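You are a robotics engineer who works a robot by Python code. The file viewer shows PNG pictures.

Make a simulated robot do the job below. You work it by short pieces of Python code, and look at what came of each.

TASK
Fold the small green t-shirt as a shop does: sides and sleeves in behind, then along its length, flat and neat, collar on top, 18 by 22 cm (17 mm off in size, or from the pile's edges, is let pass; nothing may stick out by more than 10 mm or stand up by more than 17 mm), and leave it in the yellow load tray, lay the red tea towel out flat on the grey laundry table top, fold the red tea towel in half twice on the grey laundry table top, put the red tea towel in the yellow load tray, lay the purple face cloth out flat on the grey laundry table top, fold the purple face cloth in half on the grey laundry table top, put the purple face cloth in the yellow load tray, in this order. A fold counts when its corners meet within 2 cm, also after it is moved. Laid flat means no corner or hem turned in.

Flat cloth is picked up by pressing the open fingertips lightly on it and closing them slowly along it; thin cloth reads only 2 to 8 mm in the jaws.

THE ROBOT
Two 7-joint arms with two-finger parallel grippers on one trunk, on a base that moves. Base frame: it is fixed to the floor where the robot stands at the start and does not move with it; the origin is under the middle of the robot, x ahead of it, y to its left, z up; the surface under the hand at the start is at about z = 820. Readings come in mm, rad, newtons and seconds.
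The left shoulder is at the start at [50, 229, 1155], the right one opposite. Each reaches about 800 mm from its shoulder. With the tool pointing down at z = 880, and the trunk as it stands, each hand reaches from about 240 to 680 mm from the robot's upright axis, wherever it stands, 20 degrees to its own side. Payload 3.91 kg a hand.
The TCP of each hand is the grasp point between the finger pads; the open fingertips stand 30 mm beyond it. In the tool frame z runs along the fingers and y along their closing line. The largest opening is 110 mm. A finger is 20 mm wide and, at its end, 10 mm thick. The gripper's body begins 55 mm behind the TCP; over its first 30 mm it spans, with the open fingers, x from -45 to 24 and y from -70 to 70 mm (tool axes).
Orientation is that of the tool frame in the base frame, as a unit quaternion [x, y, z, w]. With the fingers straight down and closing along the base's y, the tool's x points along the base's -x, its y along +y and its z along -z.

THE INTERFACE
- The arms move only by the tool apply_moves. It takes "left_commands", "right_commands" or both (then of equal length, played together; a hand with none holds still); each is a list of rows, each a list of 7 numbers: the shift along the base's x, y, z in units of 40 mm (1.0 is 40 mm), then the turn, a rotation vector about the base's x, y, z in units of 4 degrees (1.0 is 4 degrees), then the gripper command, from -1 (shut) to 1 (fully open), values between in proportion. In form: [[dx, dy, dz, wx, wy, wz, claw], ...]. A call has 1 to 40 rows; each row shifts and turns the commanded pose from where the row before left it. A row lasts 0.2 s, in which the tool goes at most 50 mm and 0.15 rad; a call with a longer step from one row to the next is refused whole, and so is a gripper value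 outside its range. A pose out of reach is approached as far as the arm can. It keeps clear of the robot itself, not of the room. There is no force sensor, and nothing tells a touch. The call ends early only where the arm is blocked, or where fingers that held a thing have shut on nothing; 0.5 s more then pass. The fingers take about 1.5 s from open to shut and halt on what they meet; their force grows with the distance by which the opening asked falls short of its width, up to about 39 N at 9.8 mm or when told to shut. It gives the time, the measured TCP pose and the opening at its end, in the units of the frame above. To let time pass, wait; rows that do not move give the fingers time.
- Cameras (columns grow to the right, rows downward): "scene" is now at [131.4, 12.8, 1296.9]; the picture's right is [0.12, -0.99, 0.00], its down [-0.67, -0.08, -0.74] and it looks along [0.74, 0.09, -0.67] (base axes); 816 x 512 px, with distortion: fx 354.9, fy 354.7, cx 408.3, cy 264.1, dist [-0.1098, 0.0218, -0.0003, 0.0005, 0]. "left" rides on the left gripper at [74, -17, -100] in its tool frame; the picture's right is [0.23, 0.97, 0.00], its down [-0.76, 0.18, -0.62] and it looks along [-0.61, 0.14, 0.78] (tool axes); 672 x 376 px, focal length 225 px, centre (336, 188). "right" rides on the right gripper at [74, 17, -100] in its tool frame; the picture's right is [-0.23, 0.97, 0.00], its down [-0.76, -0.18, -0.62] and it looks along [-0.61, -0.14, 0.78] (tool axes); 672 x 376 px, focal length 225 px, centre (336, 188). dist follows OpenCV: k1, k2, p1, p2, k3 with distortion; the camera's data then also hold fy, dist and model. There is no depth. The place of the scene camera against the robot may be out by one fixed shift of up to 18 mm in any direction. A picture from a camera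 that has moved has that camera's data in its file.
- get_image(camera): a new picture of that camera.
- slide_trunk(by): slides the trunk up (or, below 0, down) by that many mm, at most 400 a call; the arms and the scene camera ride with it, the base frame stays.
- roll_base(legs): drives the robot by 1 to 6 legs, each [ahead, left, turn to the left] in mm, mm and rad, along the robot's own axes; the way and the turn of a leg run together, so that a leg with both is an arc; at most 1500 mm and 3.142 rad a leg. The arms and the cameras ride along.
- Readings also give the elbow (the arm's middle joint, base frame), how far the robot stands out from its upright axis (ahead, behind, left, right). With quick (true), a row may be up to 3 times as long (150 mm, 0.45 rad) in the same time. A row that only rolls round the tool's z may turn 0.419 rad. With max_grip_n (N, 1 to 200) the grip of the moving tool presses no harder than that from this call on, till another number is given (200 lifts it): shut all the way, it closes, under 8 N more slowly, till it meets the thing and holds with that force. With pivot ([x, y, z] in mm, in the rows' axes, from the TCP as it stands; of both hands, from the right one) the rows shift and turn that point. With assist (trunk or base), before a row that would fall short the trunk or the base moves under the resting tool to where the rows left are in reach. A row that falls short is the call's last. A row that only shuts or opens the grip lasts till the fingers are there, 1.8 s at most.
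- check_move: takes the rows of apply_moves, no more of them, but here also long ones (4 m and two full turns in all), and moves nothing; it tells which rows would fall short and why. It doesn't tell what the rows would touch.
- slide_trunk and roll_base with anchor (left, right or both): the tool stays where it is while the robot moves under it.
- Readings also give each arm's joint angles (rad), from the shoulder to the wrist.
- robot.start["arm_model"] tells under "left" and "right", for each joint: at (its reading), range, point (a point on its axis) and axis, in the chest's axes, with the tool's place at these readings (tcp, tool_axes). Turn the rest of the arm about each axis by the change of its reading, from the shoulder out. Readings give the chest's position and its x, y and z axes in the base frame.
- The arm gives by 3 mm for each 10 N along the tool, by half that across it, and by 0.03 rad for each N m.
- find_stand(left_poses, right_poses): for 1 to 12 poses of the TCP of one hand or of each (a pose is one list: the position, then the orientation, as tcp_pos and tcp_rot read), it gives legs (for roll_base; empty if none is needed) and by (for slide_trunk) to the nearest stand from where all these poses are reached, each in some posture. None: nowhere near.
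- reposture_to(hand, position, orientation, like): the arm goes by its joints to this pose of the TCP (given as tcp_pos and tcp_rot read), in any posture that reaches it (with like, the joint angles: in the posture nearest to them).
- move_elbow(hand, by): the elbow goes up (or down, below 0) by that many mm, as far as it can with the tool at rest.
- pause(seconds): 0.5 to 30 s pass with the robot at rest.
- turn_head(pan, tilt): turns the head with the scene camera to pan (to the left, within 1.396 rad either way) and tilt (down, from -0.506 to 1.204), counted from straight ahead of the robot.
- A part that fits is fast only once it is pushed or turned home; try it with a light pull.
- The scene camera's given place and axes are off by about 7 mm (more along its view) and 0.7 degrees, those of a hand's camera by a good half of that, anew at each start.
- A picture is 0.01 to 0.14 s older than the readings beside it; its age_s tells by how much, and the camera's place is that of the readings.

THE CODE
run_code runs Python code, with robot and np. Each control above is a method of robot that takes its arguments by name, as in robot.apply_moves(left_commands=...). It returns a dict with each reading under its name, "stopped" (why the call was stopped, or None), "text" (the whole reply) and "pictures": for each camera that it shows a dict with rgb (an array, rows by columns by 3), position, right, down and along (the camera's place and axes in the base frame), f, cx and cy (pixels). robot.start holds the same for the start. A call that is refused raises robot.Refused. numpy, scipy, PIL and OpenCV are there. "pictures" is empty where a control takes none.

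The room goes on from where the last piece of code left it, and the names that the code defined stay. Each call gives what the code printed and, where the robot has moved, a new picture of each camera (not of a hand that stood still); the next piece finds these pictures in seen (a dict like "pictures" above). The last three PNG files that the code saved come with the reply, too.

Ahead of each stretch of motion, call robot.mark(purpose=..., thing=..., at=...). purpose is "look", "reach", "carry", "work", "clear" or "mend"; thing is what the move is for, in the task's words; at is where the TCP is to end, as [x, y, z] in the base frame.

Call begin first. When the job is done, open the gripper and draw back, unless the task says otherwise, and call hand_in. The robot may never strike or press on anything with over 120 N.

Request:
begin()

```text
The code runs in /workdir/runs/start0.
t: 0.0
left_tcp_pos: [485.3, 274.3, 1148.2]
left_tcp_rot: [-0.001, 1.0, 0.001, -0.003]
left_grip_width: 110.0
left_joint angles: [2.222, 0.792, -1.953, 1.492, -1.136, 1.712, -2.498]
left_elbow: [238.1, 437.0, 1289.0]
right_tcp_pos: [401.6, -95.4, 1168.1]
right_tcp_rot: [-0.003, 1.0, -0.003, 0.001]
right_grip_width: 110.0
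right_joint angles: [2.161, 0.52, -1.655, 1.723, -1.035, 1.707, -1.93]
right_elbow: [283.1, -366.0, 1308.8]
trunk travel left (down, up): [-375.0, 128.0]
robot x, y, heading: [0.2, -2.1, 0.001]
stands out: [530.0, 300.0, 510.0, 430.0]
chest position: [0.0, 0.1, 1155.1]
chest axes: [[1.0, 0.0, 0.0], [0.0, 1.0, 0.0], [0.0, 0.0, 1.0]]
head pan, tilt: [0.124, 0.735]
at 0 s; pictures: scene, right, left
```

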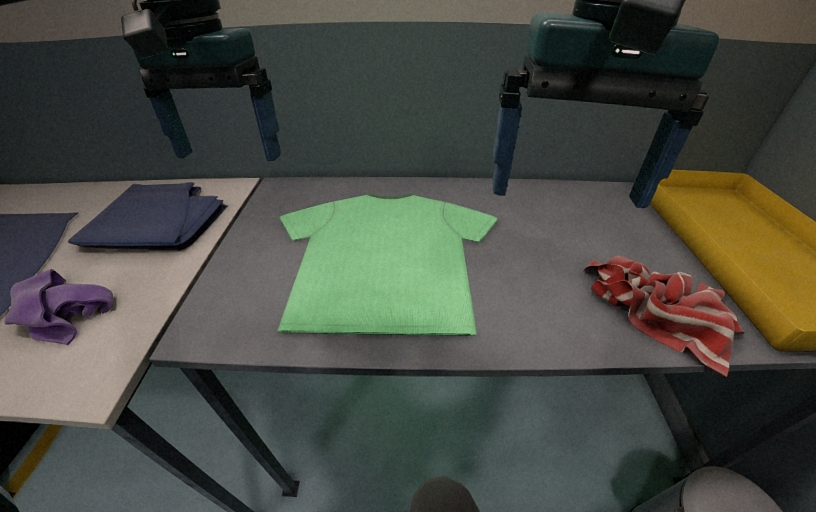

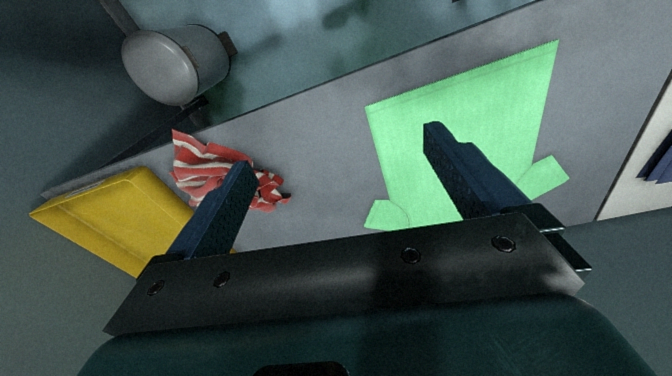

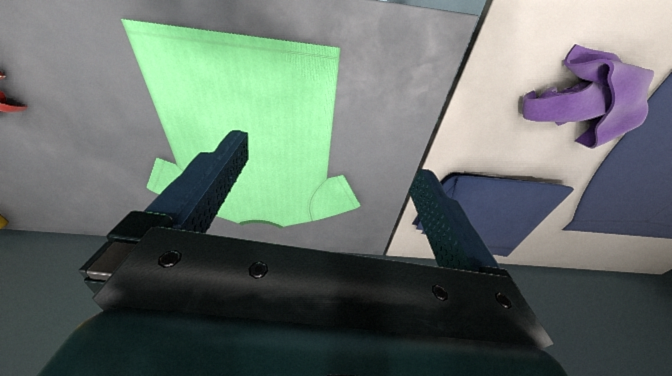

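```python
import cv2, json
from PIL import Image
from scipy.spatial.transform import Rotation as R
print(robot.start.keys())
S=robot.start['pictures']
for k,v in S.items():
    print(k,{a:(b if a!='rgb' else b.shape) for a,b in v.items()})
print(json.dumps(robot.start['arm_model'],default=lambda o:np.array(o).tolist()))
def ray(p,u,v):
    if 'dist' in p and p['dist'] is not None:
        K=np.array([[p['f'],0,p['cx']],[0,p.get('fy',p['f']),p['cy']],[0,0,1.]])
        x,y=cv2.undistortPointsIter(np.array([[[u,v]]],float),K,np.array(p['dist'],float),None,None,(3,50,1e-9))[0,0]
    else:
        x=(u-p['cx'])/p['f'];y=(v-p['cy'])/p['f']
    d=x*np.array(p['right'])+y*np.array(p['down'])+np.array(p['along'])
    return np.array(p['position'],float),d/np.linalg.norm(d)
def onz(p,u,v,z=820):
    o,d=ray(p,u,v); return o+d*(z-o[2])/d[2]
def proj(p,P):
    P=np.atleast_2d(np.array(P,float))-np.array(p['position'])
    Z=P@np.array(p['along']);x=P@np.array(p['right'])/Z;y=P@np.array(p['down'])/Z
    if 'dist' in p and p['dist'] is not None:
        k1,k2,p1,p2,k3=p['dist'];r2=x*x+y*y;f=1+k1*r2+k2*r2*r2+k3*r2**3
        x,y=x*f+2*p1*x*y+p2*(r2+2*x*x),y*f+p1*(r2+2*y*y)+2*p2*x*y
    return np.stack([p['f']*x+p['cx'],p.get('fy',p['f'])*y+p['cy']],-1)
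def ortho(p,x0,x1,y0,y1,z=820,s=1.5,name=None,grid=50,marks=()):
    # up = +x, left=+y
    xs=np.arange(x1,x0,-1/s);ys=np.arange(y1,y0,-1/s)
    X,Y=np.meshgrid(xs,ys,indexing='ij')
    P=np.stack([X.ravel(),Y.ravel(),np.full(X.size,z)],-1)
    uv=proj(p,P).astype(np.float32)
    Z=(P-np.array(p['position']))@np.array(p['along'])
    uv[Z<10]=-10
    im=cv2.remap(np.ascontiguousarray(p['rgb']),uv[:,0].reshape(X.shape),uv[:,1].reshape(X.shape),cv2.INTER_CUBIC)
    if grid:
        ov=im.copy()
        for x in np.arange(np.ceil(x0/grid)*grid,x1,grid):
            r=int(round((x1-x)*s));cv2.line(ov,(0,r),(im.shape[1],r),(255,255,255),1)
        for y in np.arange(np.ceil(y0/grid)*grid,y1,grid):
            c=int(round((y1-y)*s));cv2.line(ov,(c,0),(c,im.shape[0]),(255,255,255),1)
        im=cv2.addWeighted(im,0.8,ov,0.2,0)
        for x in np.arange(np.ceil(x0/grid)*grid,x1,grid):
            r=int(round((x1-x)*s));cv2.putText(im,str(int(x)),(2,r-2),0,0.4,(255,255,0),1)
        for y in np.arange(np.ceil(y0/grid)*grid,y1,grid):
            c=int(round((y1-y)*s));cv2.putText(im,str(int(y)),(c+2,12),0,0.4,(255,255,0),1)
    for m in marks:
        cv2.circle(im,(int((y1-m[1])*s),int((x1-m[0])*s)),3,(255,0,255),-1)
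    if name: Image.fromarray(im).save(name)
    return im
def zoom(p,u0,v0,u1,v1,k,name):
    im=Image.fromarray(p['rgb'][v0:v1,u0:u1]).resize(((u1-u0)*k,(v1-v0)*k),Image.BICUBIC);im.save(name)
ortho(S['scene'],250,1000,-800,800,s=0.9,name='o1.png')
ortho(S['left'],250,1000,-300,800,s=1,name='o2.png')
ortho(S['right'],250,1000,-800,400,s=1,name='o3.png')
```

```text
dict_keys(['stopped', 'text', 't', 'left_tcp_pos', 'left_tcp_rot', 'left_grip_width', 'left_joint angles', 'left_elbow', 'right_tcp_pos', 'right_tcp_rot', 'right_grip_width', 'right_joint angles', 'right_elbow', 'trunk travel left (down, up)', 'robot x, y, heading', 'stands out', 'chest position', 'chest axes', 'head pan, tilt', 'pictures', 'arm_model'])
scene {'position': array([ 131.4,   12.8, 1296.9]), 'right': array([ 0.1244, -0.9922,  0.    ]), 'down': array([-0.6655, -0.0834, -0.7418]), 'along': array([ 0.736 ,  0.0923, -0.6707]), 'f': 354.9, 'cx': 408.3, 'cy': 264.1, 'fy': 354.7, 'dist': array([-0.1098,  0.0218, -0.0003,  0.0005,  0.    ]), 'model': 'radial', 'age_s': 0.116, 'rgb': (512, 816, 3)}
right {'position': array([ 327.7,  -78.4, 1268.1]), 'right': array([ 0.2224,  0.975 , -0.0058]), 'down': array([ 0.7611, -0.1698,  0.6261]), 'along': array([ 0.6094, -0.1436, -0.7797]), 'f': 225.0, 'cx': 336.0, 'cy': 188.0, 'age_s': 0.118, 'rgb': (376, 672, 3)}
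left {'position': array([ 412.6,  256.6, 1248.8]), 'right': array([-0.2286,  0.9735,  0.0025]), 'down': array([0.7639, 0.1779, 0.6204]), 'along': array([ 0.6035,  0.1437, -0.7843]), 'f': 225.0, 'cx': 336.0, 'cy': 188.0, 'age_s': 0.099, 'rgb': (376, 672, 3)}
{"left": {"at": [2.22198, 0.7922, -1.9539, 1.49208, -1.13586, 1.71234, -2.49774], "range": [[-1.15192, 2.96706], [-0.40143, 2.56563], [-2.56563, 2.56563], [0.03491, 2.51327], [-2.86234, 2.86234], [-2.00713, 2.00713], [-3.00197, 3.00197]], "point": [[50.0, 164.6, 0.0], [50.0, 229.0, 0.0], [101.9, 295.2, 39.6], [238.2, 436.7, 134.0], [324.3, 394.9, 155.4], [486.1, 273.9, 183.2], [485.9, 274.0, 128.2]], "axis": [[0.0, -1.0, 0.0], [-0.6061, 0.0, 0.7954], [-0.5586, -0.7119, -0.4256], [0.3505, 0.2625, -0.899], [-0.7933, 0.5934, -0.1361], [0.5991, 0.8007, -0.0014], [0.0049, -0.002, 1.0]], "slides": [false, false, false, false, false, false, false], "tcp": [485.2, 274.2, -6.8], "tool_axes": [[-1.0, -0.0014, 0.0049], [-0.0014, 1.0, 0.002], [-0.0049, 0.002, -1.0]]}, "right": {"at": [2.16124, 0.52028, -1.65457, 1.72247, -1.0355, 1.70711, -1.92999], "range": [[-1.15192, 2.96706], [-0.40143, 2.56563], [-2.56563, 2.56563], [0.03491, 2.51327], [-2.86234, 2.86234], [-2.00713, 2.00713], [-3.00197, 3.00197]], "point": [[50.0, -164.6, 0.0], [50.0, -229.0, 0.0], [117.0, -275.2, 44.9], [282.6, -365.8, 153.9], [331.3, -283.8, 176.6], [401.4, -94.1, 203.3], [401.5, -94.4, 148.3]], "axis": [[0.0, -1.0, 0.0], [0.5567, 0.0, -0.8307], [0.7208, -0.4971, 0.4831], [-0.5202, 0.0726, 0.851], [0.3439, 0.9299, 0.1309], [-0.9378, 0.3473, -0.0034], [0.0015, -0.0059, -1.0]], "slides": [false, false, false, false, false, false, false], "tcp": [401.7, -95.2, 13.3], "tool_axes": [[-1.0, -0.0046, -0.0015], [-0.0046, 1.0, -0.0059], [0.0015, -0.0059, -1.0]]}}
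at 0 s; pictures: o1.png, o2.png, o3.png
```

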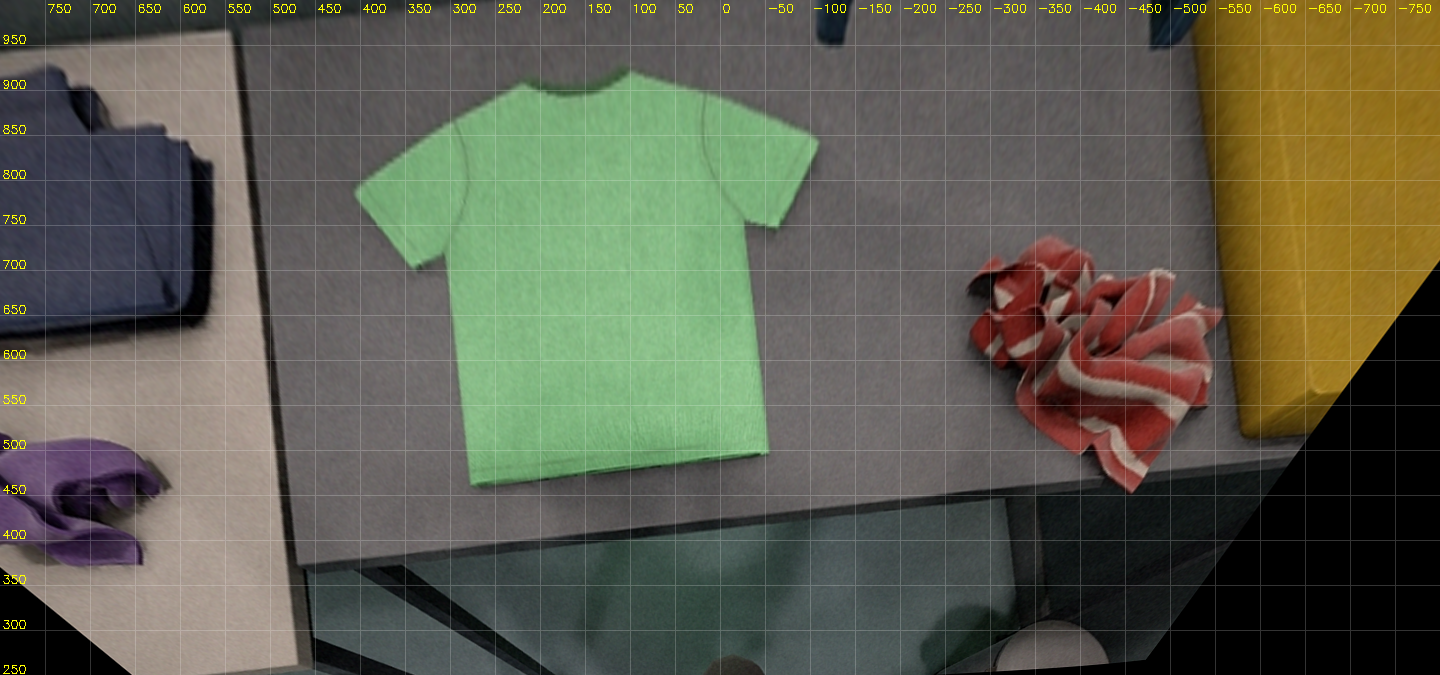

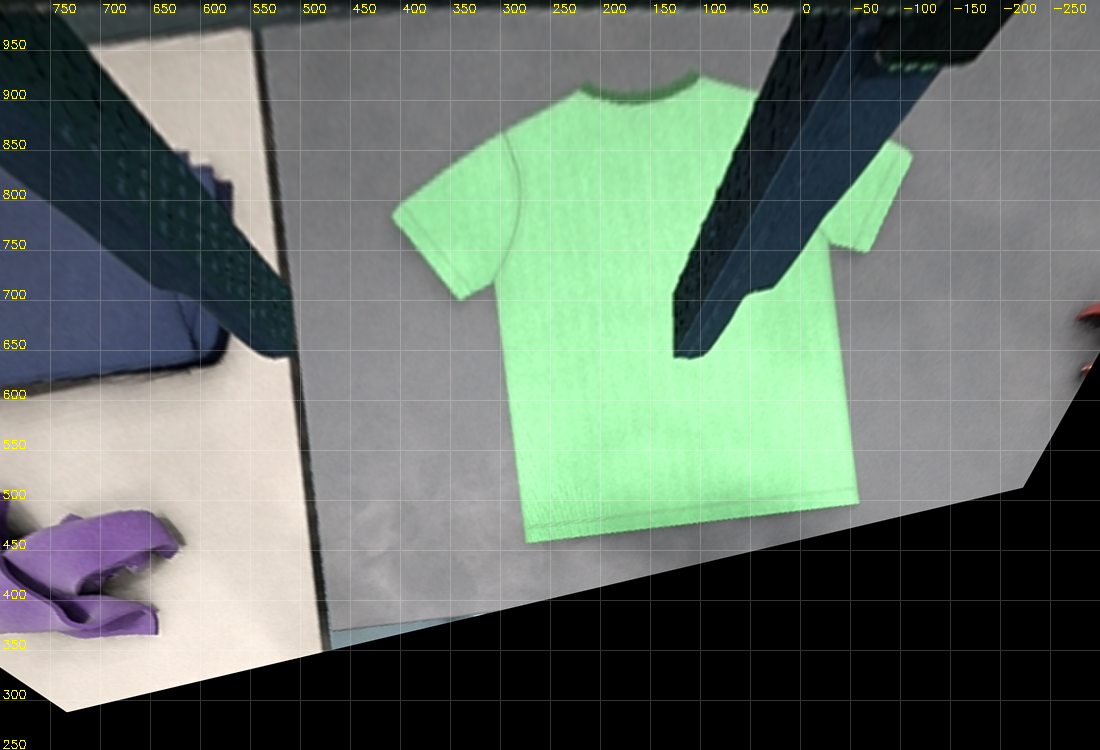

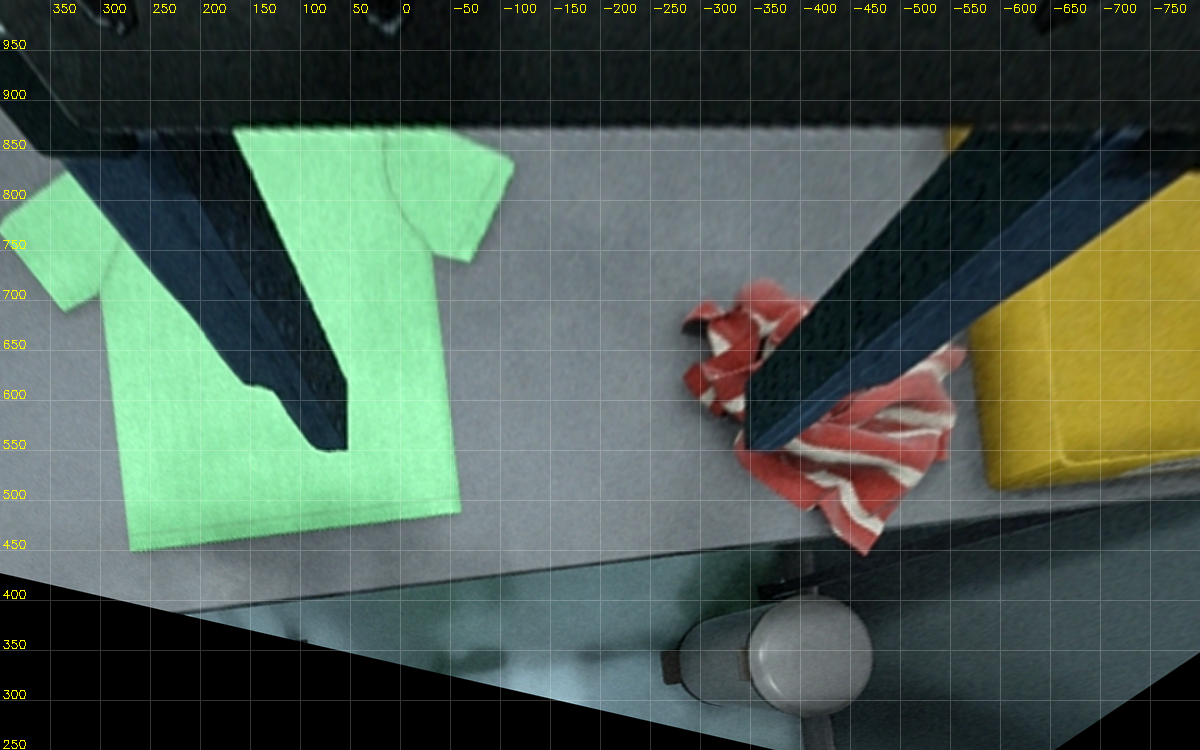

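```python
zoom(S['scene'],270,180,510,345,6,'z1.png')
zoom(S['left'],110,0,380,240,5,'z2.png')
zoom(S['scene'],560,150,816,390,5,'z3.png')
```

```text
at 0 s; pictures: z1.png, z2.png, z3.png
```

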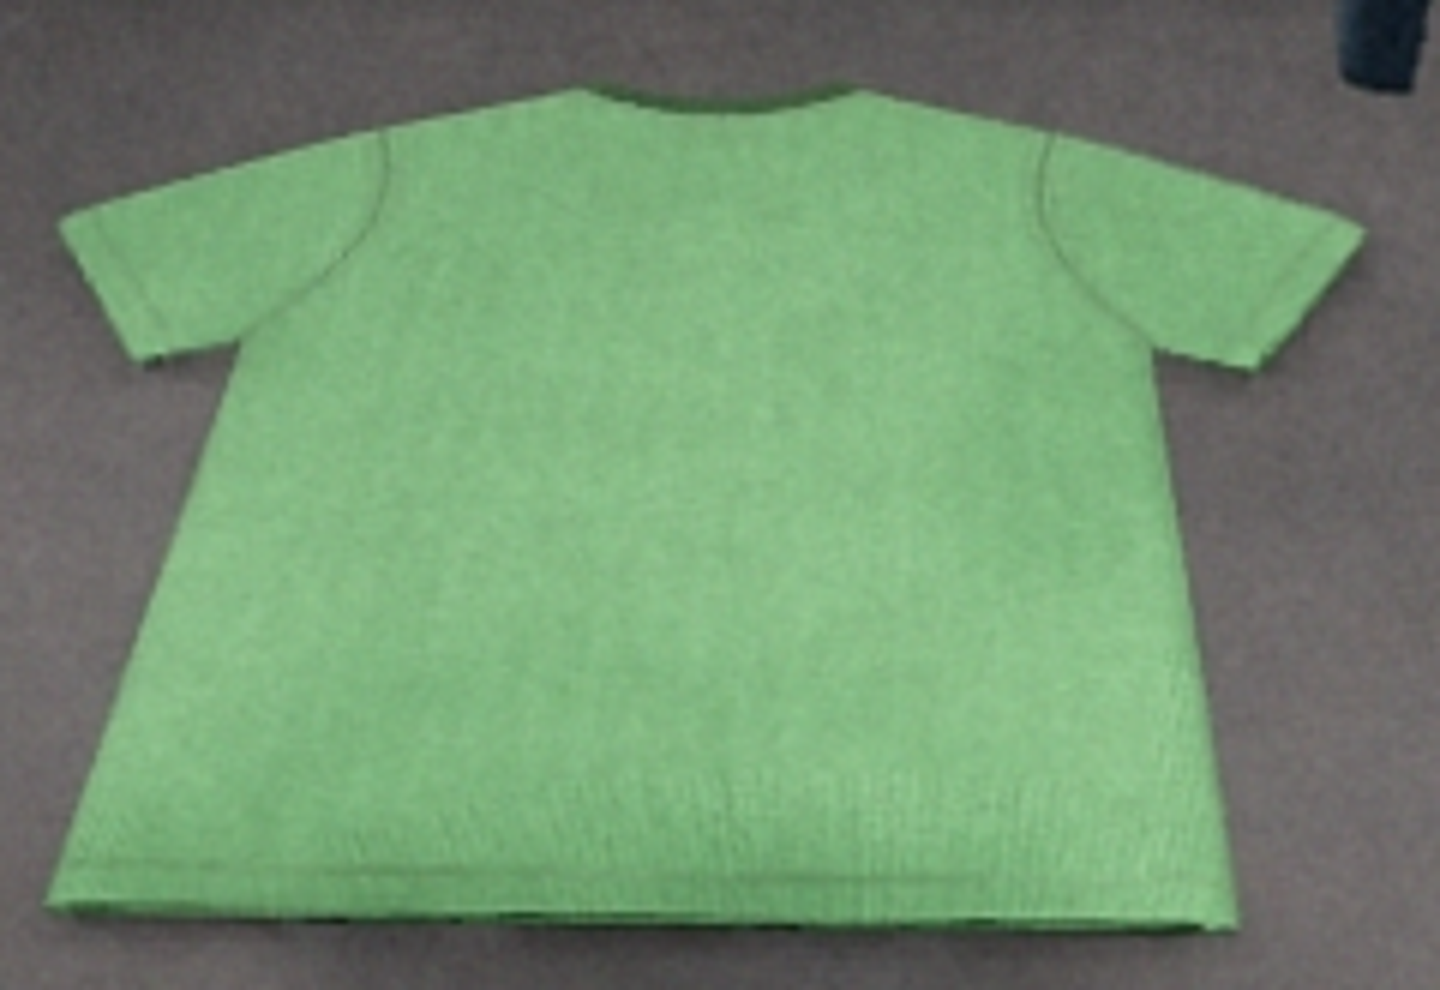

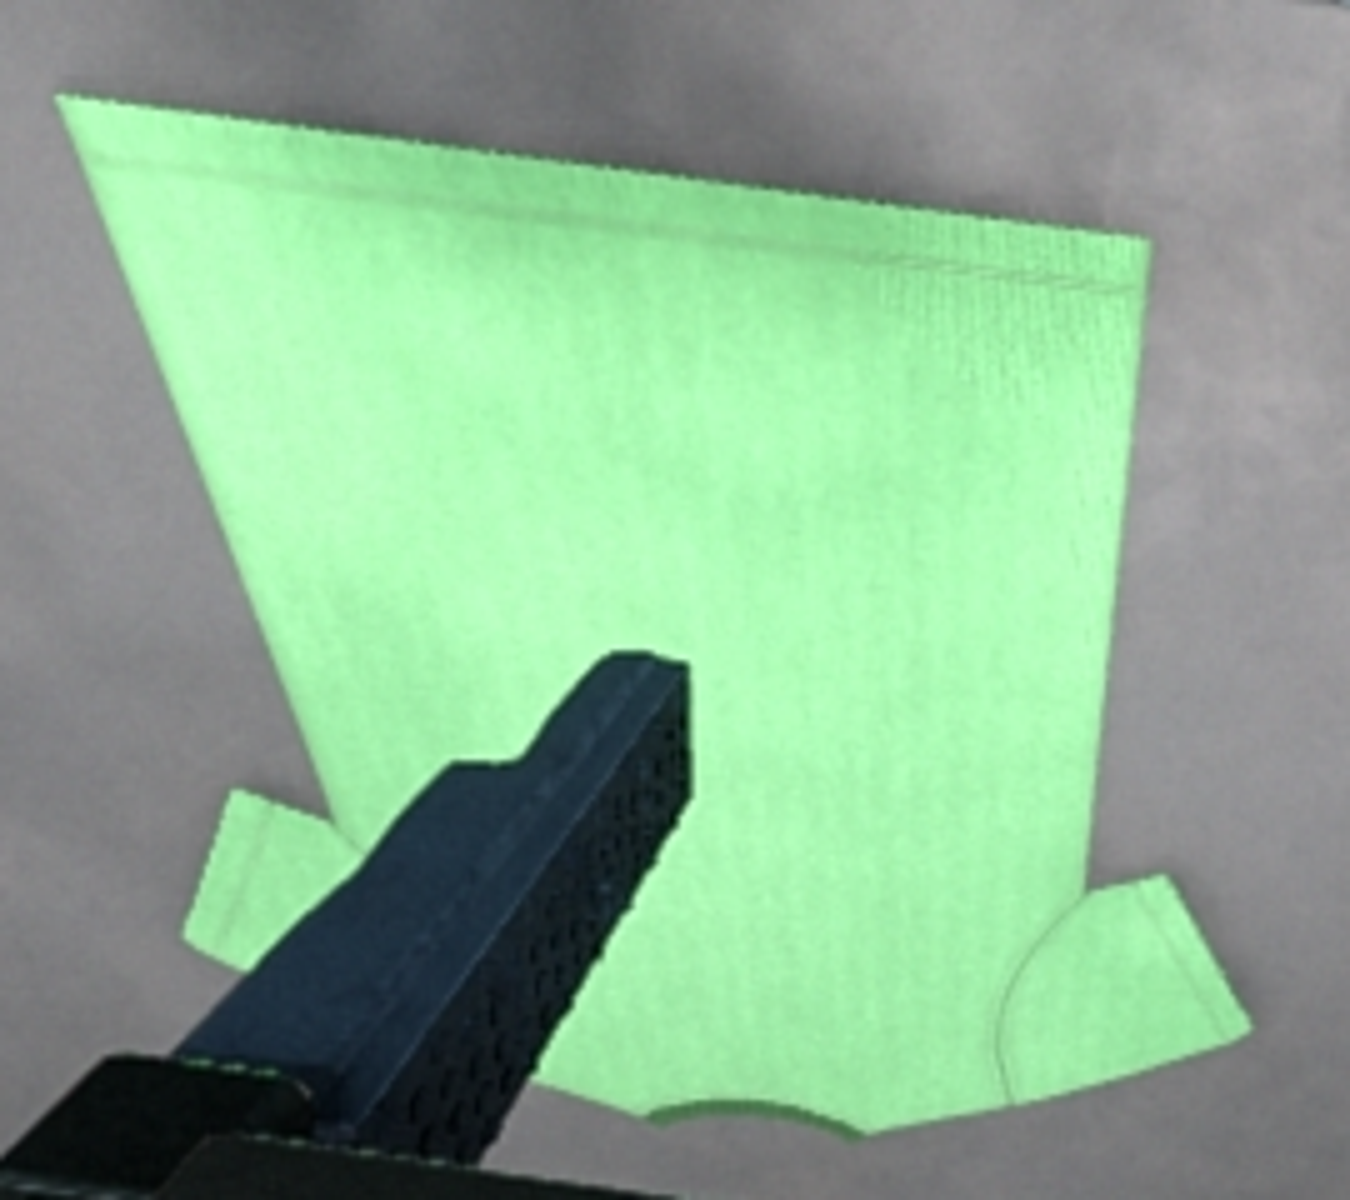

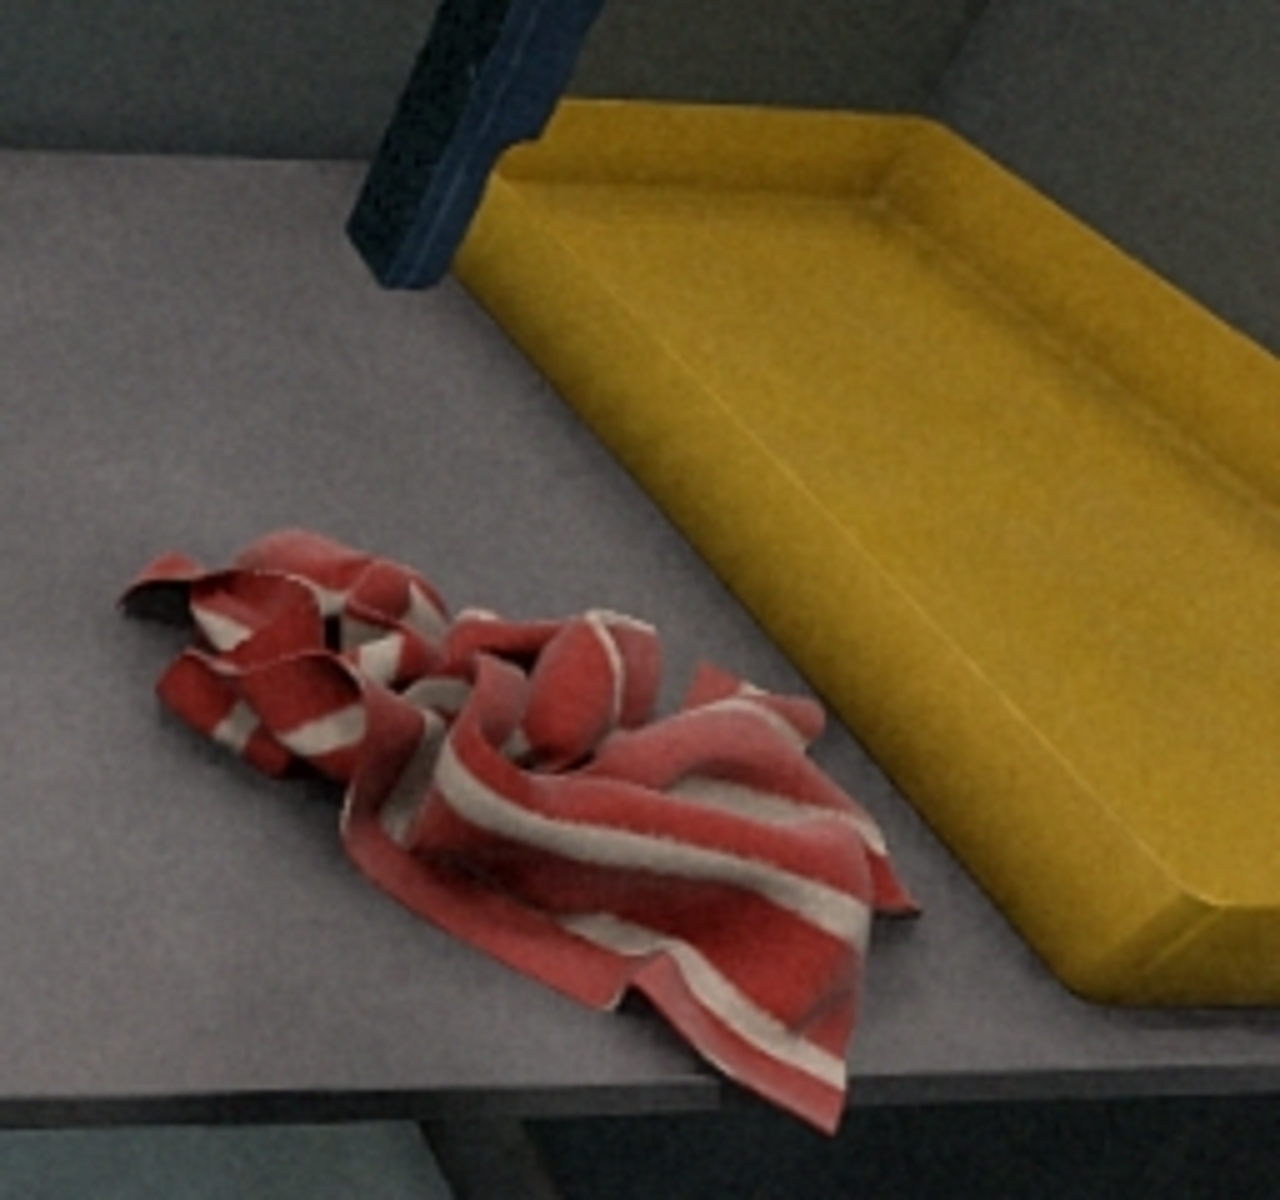

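```python
robot.mark(purpose='look',thing='yellow load tray',at=[401.6,-95.4,1168.1])
r=robot.turn_head(pan=-0.75,tilt=0.95)
print(r['text'])
P1=robot.get_image(camera='scene')['pictures']['scene']
print({a:b for a,b in P1.items() if a!='rgb'})
ortho(P1,250,1150,-1100,100,s=1,name='o1.png')
```

```text
t: 1.6
left_tcp_pos: [485.3, 274.3, 1148.2]
left_tcp_rot: [-0.001, 1.0, 0.001, -0.003]
left_grip_width: 110.0
left_joint angles: [2.222, 0.792, -1.953, 1.492, -1.136, 1.712, -2.498]
left_elbow: [238.1, 437.0, 1289.0]
right_tcp_pos: [401.6, -95.4, 1168.1]
right_tcp_rot: [-0.003, 1.0, -0.003, 0.001]
right_grip_width: 110.0
right_joint angles: [2.161, 0.52, -1.655, 1.723, -1.035, 1.707, -1.93]
right_elbow: [283.1, -366.0, 1308.8]
trunk travel left (down, up): [-375.0, 128.0]
robot x, y, heading: [0.2, -2.1, 0.001]
stands out: [530.0, 300.0, 510.0, 430.0]
chest position: [0.0, 0.1, 1155.1]
chest axes: [[1.0, 0.0, 0.0], [0.0, 1.0, 0.0], [0.0, 0.0, 1.0]]
head pan, tilt: [-0.752, 0.951]
{'position': array([  93.5,  -60. , 1276.2]), 'right': array([-0.6831, -0.7303,  0.    ]), 'down': array([-0.5943,  0.5559, -0.5811]), 'along': array([ 0.4244, -0.397 , -0.8138]), 'f': 354.9, 'cx': 408.3, 'cy': 264.1, 'fy': 354.7, 'dist': array([-0.1098,  0.0218, -0.0003,  0.0005,  0.    ]), 'model': 'radial', 'age_s': 0.088}
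at 2 s; pictures: scene, o1.png
```

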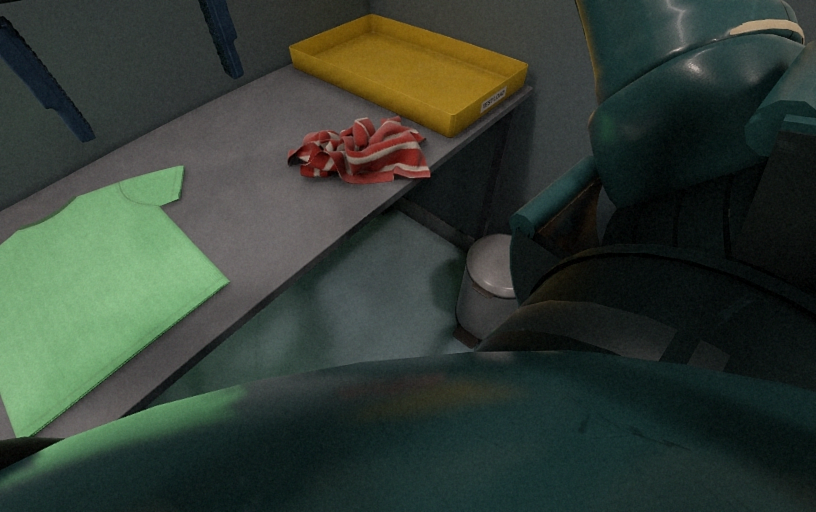

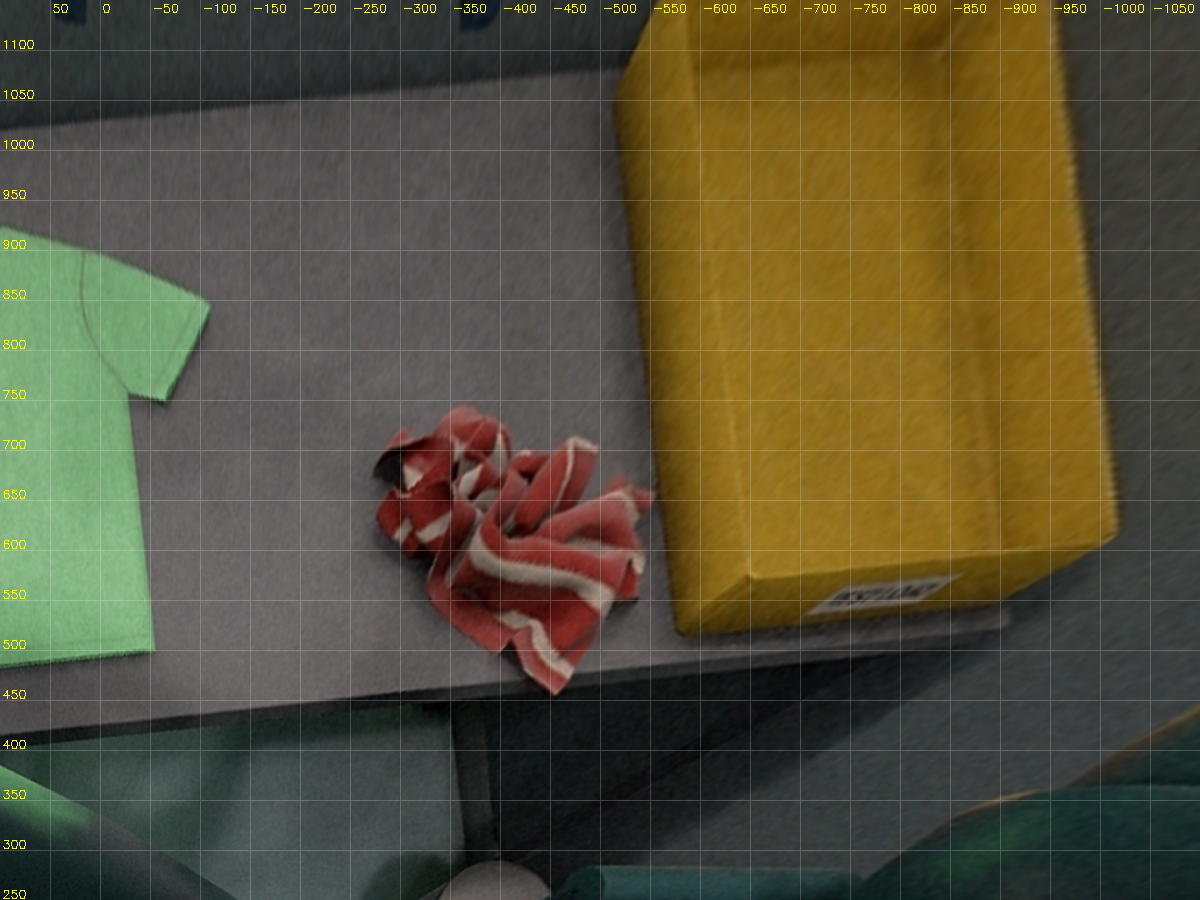

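```python
from scipy.optimize import least_squares
def tri(obs):
    A=np.zeros((3,3));b=np.zeros(3)
    for p,u,v in obs:
        o,d=ray(p,u,v);M=np.eye(3)-np.outer(d,d);A+=M;b+=M@o
    X=np.linalg.solve(A,b);return X,[np.round(proj(p,X)[0]-[u,v],1) for p,u,v in obs]
TH=0.11
RT=R.from_euler('z',TH)
def T(P): return RT.inv().apply(np.array(P,float))   # base->table
def B(P): return RT.apply(np.array(P,float))
X,e=tri([(S['right'],161,64),(S['scene'],735,497),(P1,500,263)]);print('bin lid',T(X),e)
for nm,obs in dict(hemL=[(S['scene'],277.5,330.5),(S['left'],339.6,47.6)],hemR=[(S['scene'],476,334.5),(S['left'],120.5,18.5),(S['right'],365,106),(P1,229,282)],slLup=[(S['scene'],279.5,216.5),(S['left'],360,205.3)],slRup=[(S['scene'],497.3,218.3),(S['left'],146,187.5),(P1,183,166)],slLlo=[(S['scene'],292.7,239.8),(S['left'],343.4,174.5)]).items():
    X,e=tri(obs);print(nm,T(X).round(1),e)
# fingertips overlay
def tipcorners(pos,q,w):
    Rr=R.from_quat(q);out=[]
    for s in(-1,1):
        for x,y in((-10,0),(10,0),(10,10),(-10,10)):
            out.append(np.array(pos)+Rr.apply([x,s*(w/2+y),30]))
    return np.array(out)
def over(p,pts,box,k,name,closed=4):
    u0,v0,u1,v1=box
    im=np.array(Image.fromarray(p['rgb'][v0:v1,u0:u1]).resize(((u1-u0)*k,(v1-v0)*k),Image.BICUBIC))
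    im=(255*(im/255.)**0.6).astype(np.uint8)
    uv=(proj(p,pts)-[u0,v0]+0.5)*k
    for i in range(0,len(uv),closed):
        cv2.polylines(im,[uv[i:i+closed].astype(np.int32)],True,(255,0,0),1)
    Image.fromarray(im).save(name)
st=robot.start
tl=tipcorners(st['left_tcp_pos'],st['left_tcp_rot'],110);tr=tipcorners(st['right_tcp_pos'],st['right_tcp_rot'],110)
over(S['scene'],np.vstack([tl,tr]),(140,100,700,230),3,'z1.png')
over(S['left'],tl,(190,100,480,230),5,'z2.png')
over(S['right'],tr,(190,100,480,230),5,'z3.png')
AM=st['arm_model']
def fk(h,q):
    m=AM[h];Rr=np.eye(3);t=np.zeros(3);pts=[]
    for i in range(7):
        ax=np.array(m['axis'][i]);ax=ax/np.linalg.norm(ax);p=np.array(m['point'][i])
        pts.append(Rr@p+t)
        Ri=R.from_rotvec(ax*(q[i]-m['at'][i])).as_matrix()
        t=t+Rr@(p-Ri@p);Rr=Rr@Ri
    return Rr@np.array(m['tcp'])+t,Rr@np.array(m['tool_axes']).T,np.array(pts)
print(fk('left',st['left_joint angles'])[:2])
```

```text
bin lid [ 270.41344374 -633.82154374  542.72866071] [array([ 0.3, -0.3]), array([ 1.3, 11.1]), array([-4.1, -6.5])]
hemL [484.6 221.9 825.6] [array([-0.2,  0.1]), array([-0.2,  0.1])]
hemR [ 483.6 -109.2  823.9] [array([1. , 0.4]), array([-0.4, -2.9]), array([2.3, 2.6]), array([1.7, 0.2])]
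slLup [827.3 319.9 817.7] [array([-0.4,  0.3]), array([-0.4,  0.3])]
slRup [ 824.5 -201.7  820.8] [array([ 0. , -0.5]), array([ 0.7, -0.7]), array([ 0.1, -0.5])]
slLlo [735.1 262.8 818.9] [array([-0.6,  0.4]), array([-0.6,  0.4])]
(array([485.31097712, 273.95764048,  -6.52017618]), array([[-1.00000528e+00, -6.91111041e-04, -3.86228772e-03],
       [-6.87091962e-04,  1.00000162e+00,  1.49961552e-03],
       [ 3.86405680e-03,  1.49541911e-03, -1.00000542e+00]]))
at 2 s; pictures: z1.png, z2.png, z3.png
```

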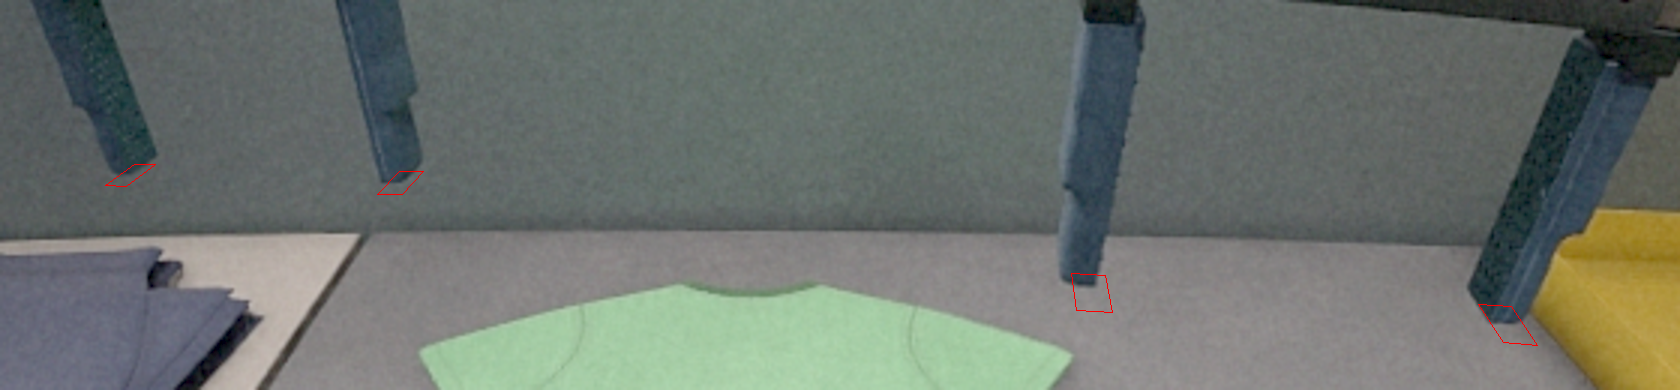

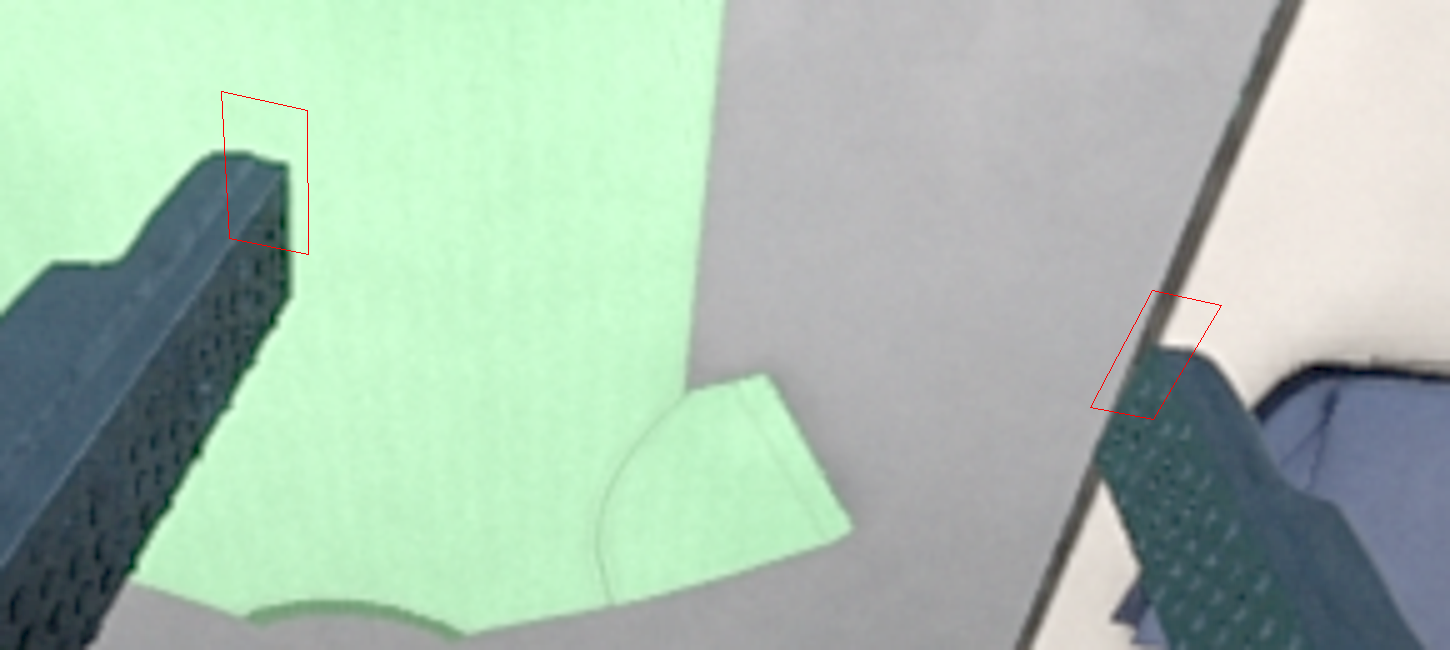

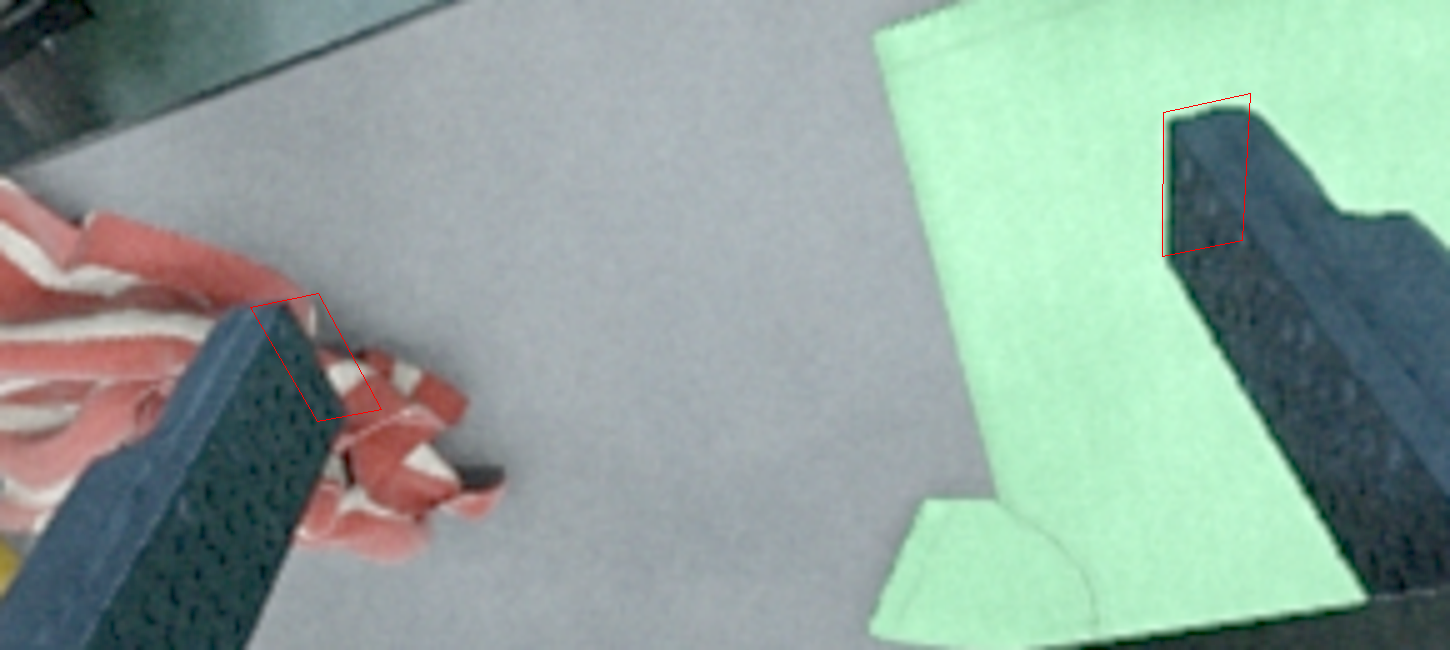

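```python
LAST=dict(robot.start)
def upd(r):
    global LAST
    for k,v in r.items():
        if k!='pictures': LAST[k]=v
    if r.get('stopped'): print('STOPPED',r['stopped'])
    return r
def stand():
    x,y,h=LAST['robot x, y, heading'];p=T([x,y,0]);return p[0],p[1],h-TH
def leg_to(a,b,psi,frm=None):
    x,y,h=LAST['robot x, y, heading'] if frm is None else (*B([frm[0],frm[1],0])[:2],frm[2]+TH)
    d=B([a,b,0])-[x,y,0];th=psi+TH-h
    v=R.from_euler('z',-h-th/2).apply(d)*(1 if abs(th)<1e-6 else (th/2)/np.sin(th/2))
    return [float(v[0]),float(v[1]),float(th)]
robot.mark(purpose='reach',thing='small green t-shirt',at=[635,404,1148])
upd(robot.turn_head(pan=0.0,tilt=0.76))
r=upd(robot.roll_base(legs=[leg_to(190,56,0)]))
print(r['text']);print(stand())
def grab(cams=('scene','left','right')):
    out={}
    for c in cams:
        r=robot.get_image(camera=c);p=dict(r['pictures'][c]);p['name']=c
        upd(r);p['st']={k:v for k,v in LAST.items() if k not in('pictures','arm_model','text')};out[c]=p
    return out
P2=grab()
print(robot.get_image(camera='left').keys())
```

```text
t: 5.0
left_tcp_pos: [636.9, 403.9, 1147.7]
left_tcp_rot: [-0.056, 0.998, 0.001, -0.002]
left_grip_width: 110.0
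left_joint angles: [2.222, 0.792, -1.953, 1.492, -1.136, 1.712, -2.498]
left_elbow: [373.1, 537.9, 1289.0]
right_tcp_pos: [594.9, 27.9, 1168.0]
right_tcp_rot: [-0.058, 0.998, -0.003, 0.001]
right_grip_width: 110.0
right_joint angles: [2.161, 0.52, -1.655, 1.723, -1.035, 1.707, -1.93]
right_elbow: [505.9, -254.2, 1308.9]
trunk travel left (down, up): [-375.0, 128.0]
robot x, y, heading: [185.1, 77.3, 0.106]
stands out: [530.0, 300.0, 510.0, 430.0]
chest position: [184.9, 78.2, 1154.8]
chest axes: [[0.9939, 0.1102, -0.0003], [-0.1102, 0.9939, -0.0001], [0.0003, 0.0002, 1.0]]
head pan, tilt: [0.002, 0.759]
(np.float64(192.4671363864982), np.float64(56.512842887091615), -0.0040000000000000036)
dict_keys(['stopped', 'text', 'taken', 'pictures'])
at 5 s; pictures: scene, right, left
```

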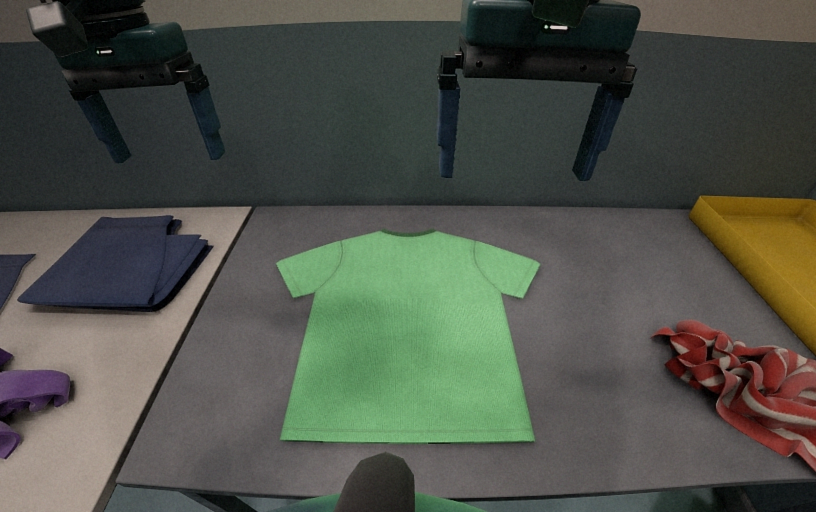

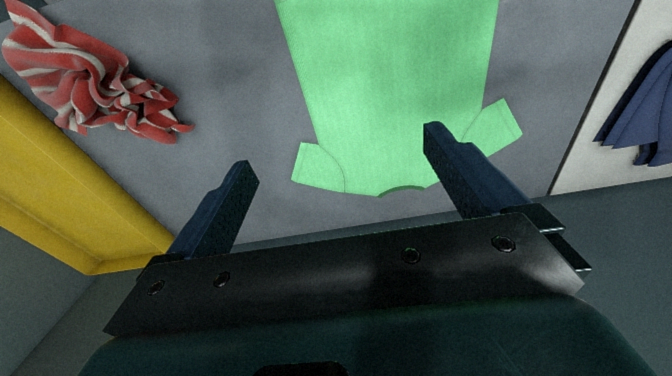

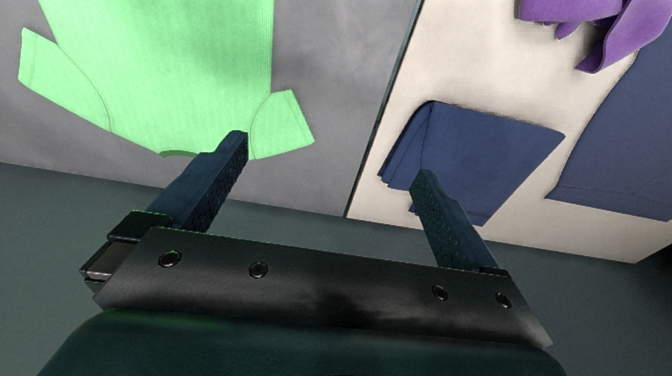

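```python
from scipy.ndimage import map_coordinates
for k in S: S[k]['name']=k
P1['name']='scene'
# outline in table frame
OUT=np.array([[485,222],[746,225],[733,262],[825,319],[895,200],[928,118],[928,-3],[895,-84],[825,-202],[735,-146],[746,-110],[485,-109]],float)
SEG=[(0,1),(1,2),(2,3),(3,5),(6,8),(8,9),(9,10),(10,11),(11,0)]
def greenness(p):
    im=p['rgb'].astype(float);return im[...,1]-0.5*(im[...,0]+im[...,2])
def edgepts(p,OUT,z=822,rng=7):
    g=greenness(p);lum=p['rgb'].astype(float).mean(-1);res=[]
    uv=proj(p,B(np.c_[OUT,np.full(len(OUT),z)]))
    for si,(i,j) in enumerate(SEG):
        L=np.linalg.norm(OUT[i]-OUT[j]);n=max(4,int(L/12))
        for t in np.linspace(0.25 if L<60 else .12,.75 if L<60 else 0.88,n):
            Pm=OUT[i]*(1-t)+OUT[j]*t;d=(OUT[j]-OUT[i])/L;nr=np.array([-d[1],d[0]])
            ss=np.arange(-16,16.01,0.25)
            q=proj(p,B(np.c_[Pm+ss[:,None]*nr,np.full(len(ss),z)]))
            if q[:,0].min()<1 or q[:,1].min()<1 or q[:,0].max()>g.shape[1]-2 or q[:,1].max()>g.shape[0]-2: continue
            v=map_coordinates(g,[q[:,1],q[:,0]],order=1);l=map_coordinates(lum,[q[:,1],q[:,0]],order=1)
            a,b=v[:12].mean(),v[-12:].mean()
            if abs(a-b)<35 or min(a,b)>10 or min(l[:12].mean(),l[-12:].mean())<65: continue
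            m=(a+b)/2;cr=np.where((v[:-1]-m)*(v[1:]-m)<=0)[0]
            if len(cr)!=1: continue
            k=cr[0];f=(m-v[k])/(v[k+1]-v[k]);res.append((si,*(q[k]*(1-f)+q[k+1]*f)))
    return np.array(res)
pics=[S['scene'],S['left'],S['right'],P1,P2['scene'],P2['left'],P2['right']]
E=[edgepts(p,OUT) for p in pics];print([len(e) for e in E])
zoom(P2['scene'],60,110,260,190,7,'z1.png');zoom(P2['scene'],420,130,620,200,7,'z2.png')
```

```text
[130, 117, 93, 78, 128, 67, 81]
at 5 s; pictures: z1.png, z2.png
```

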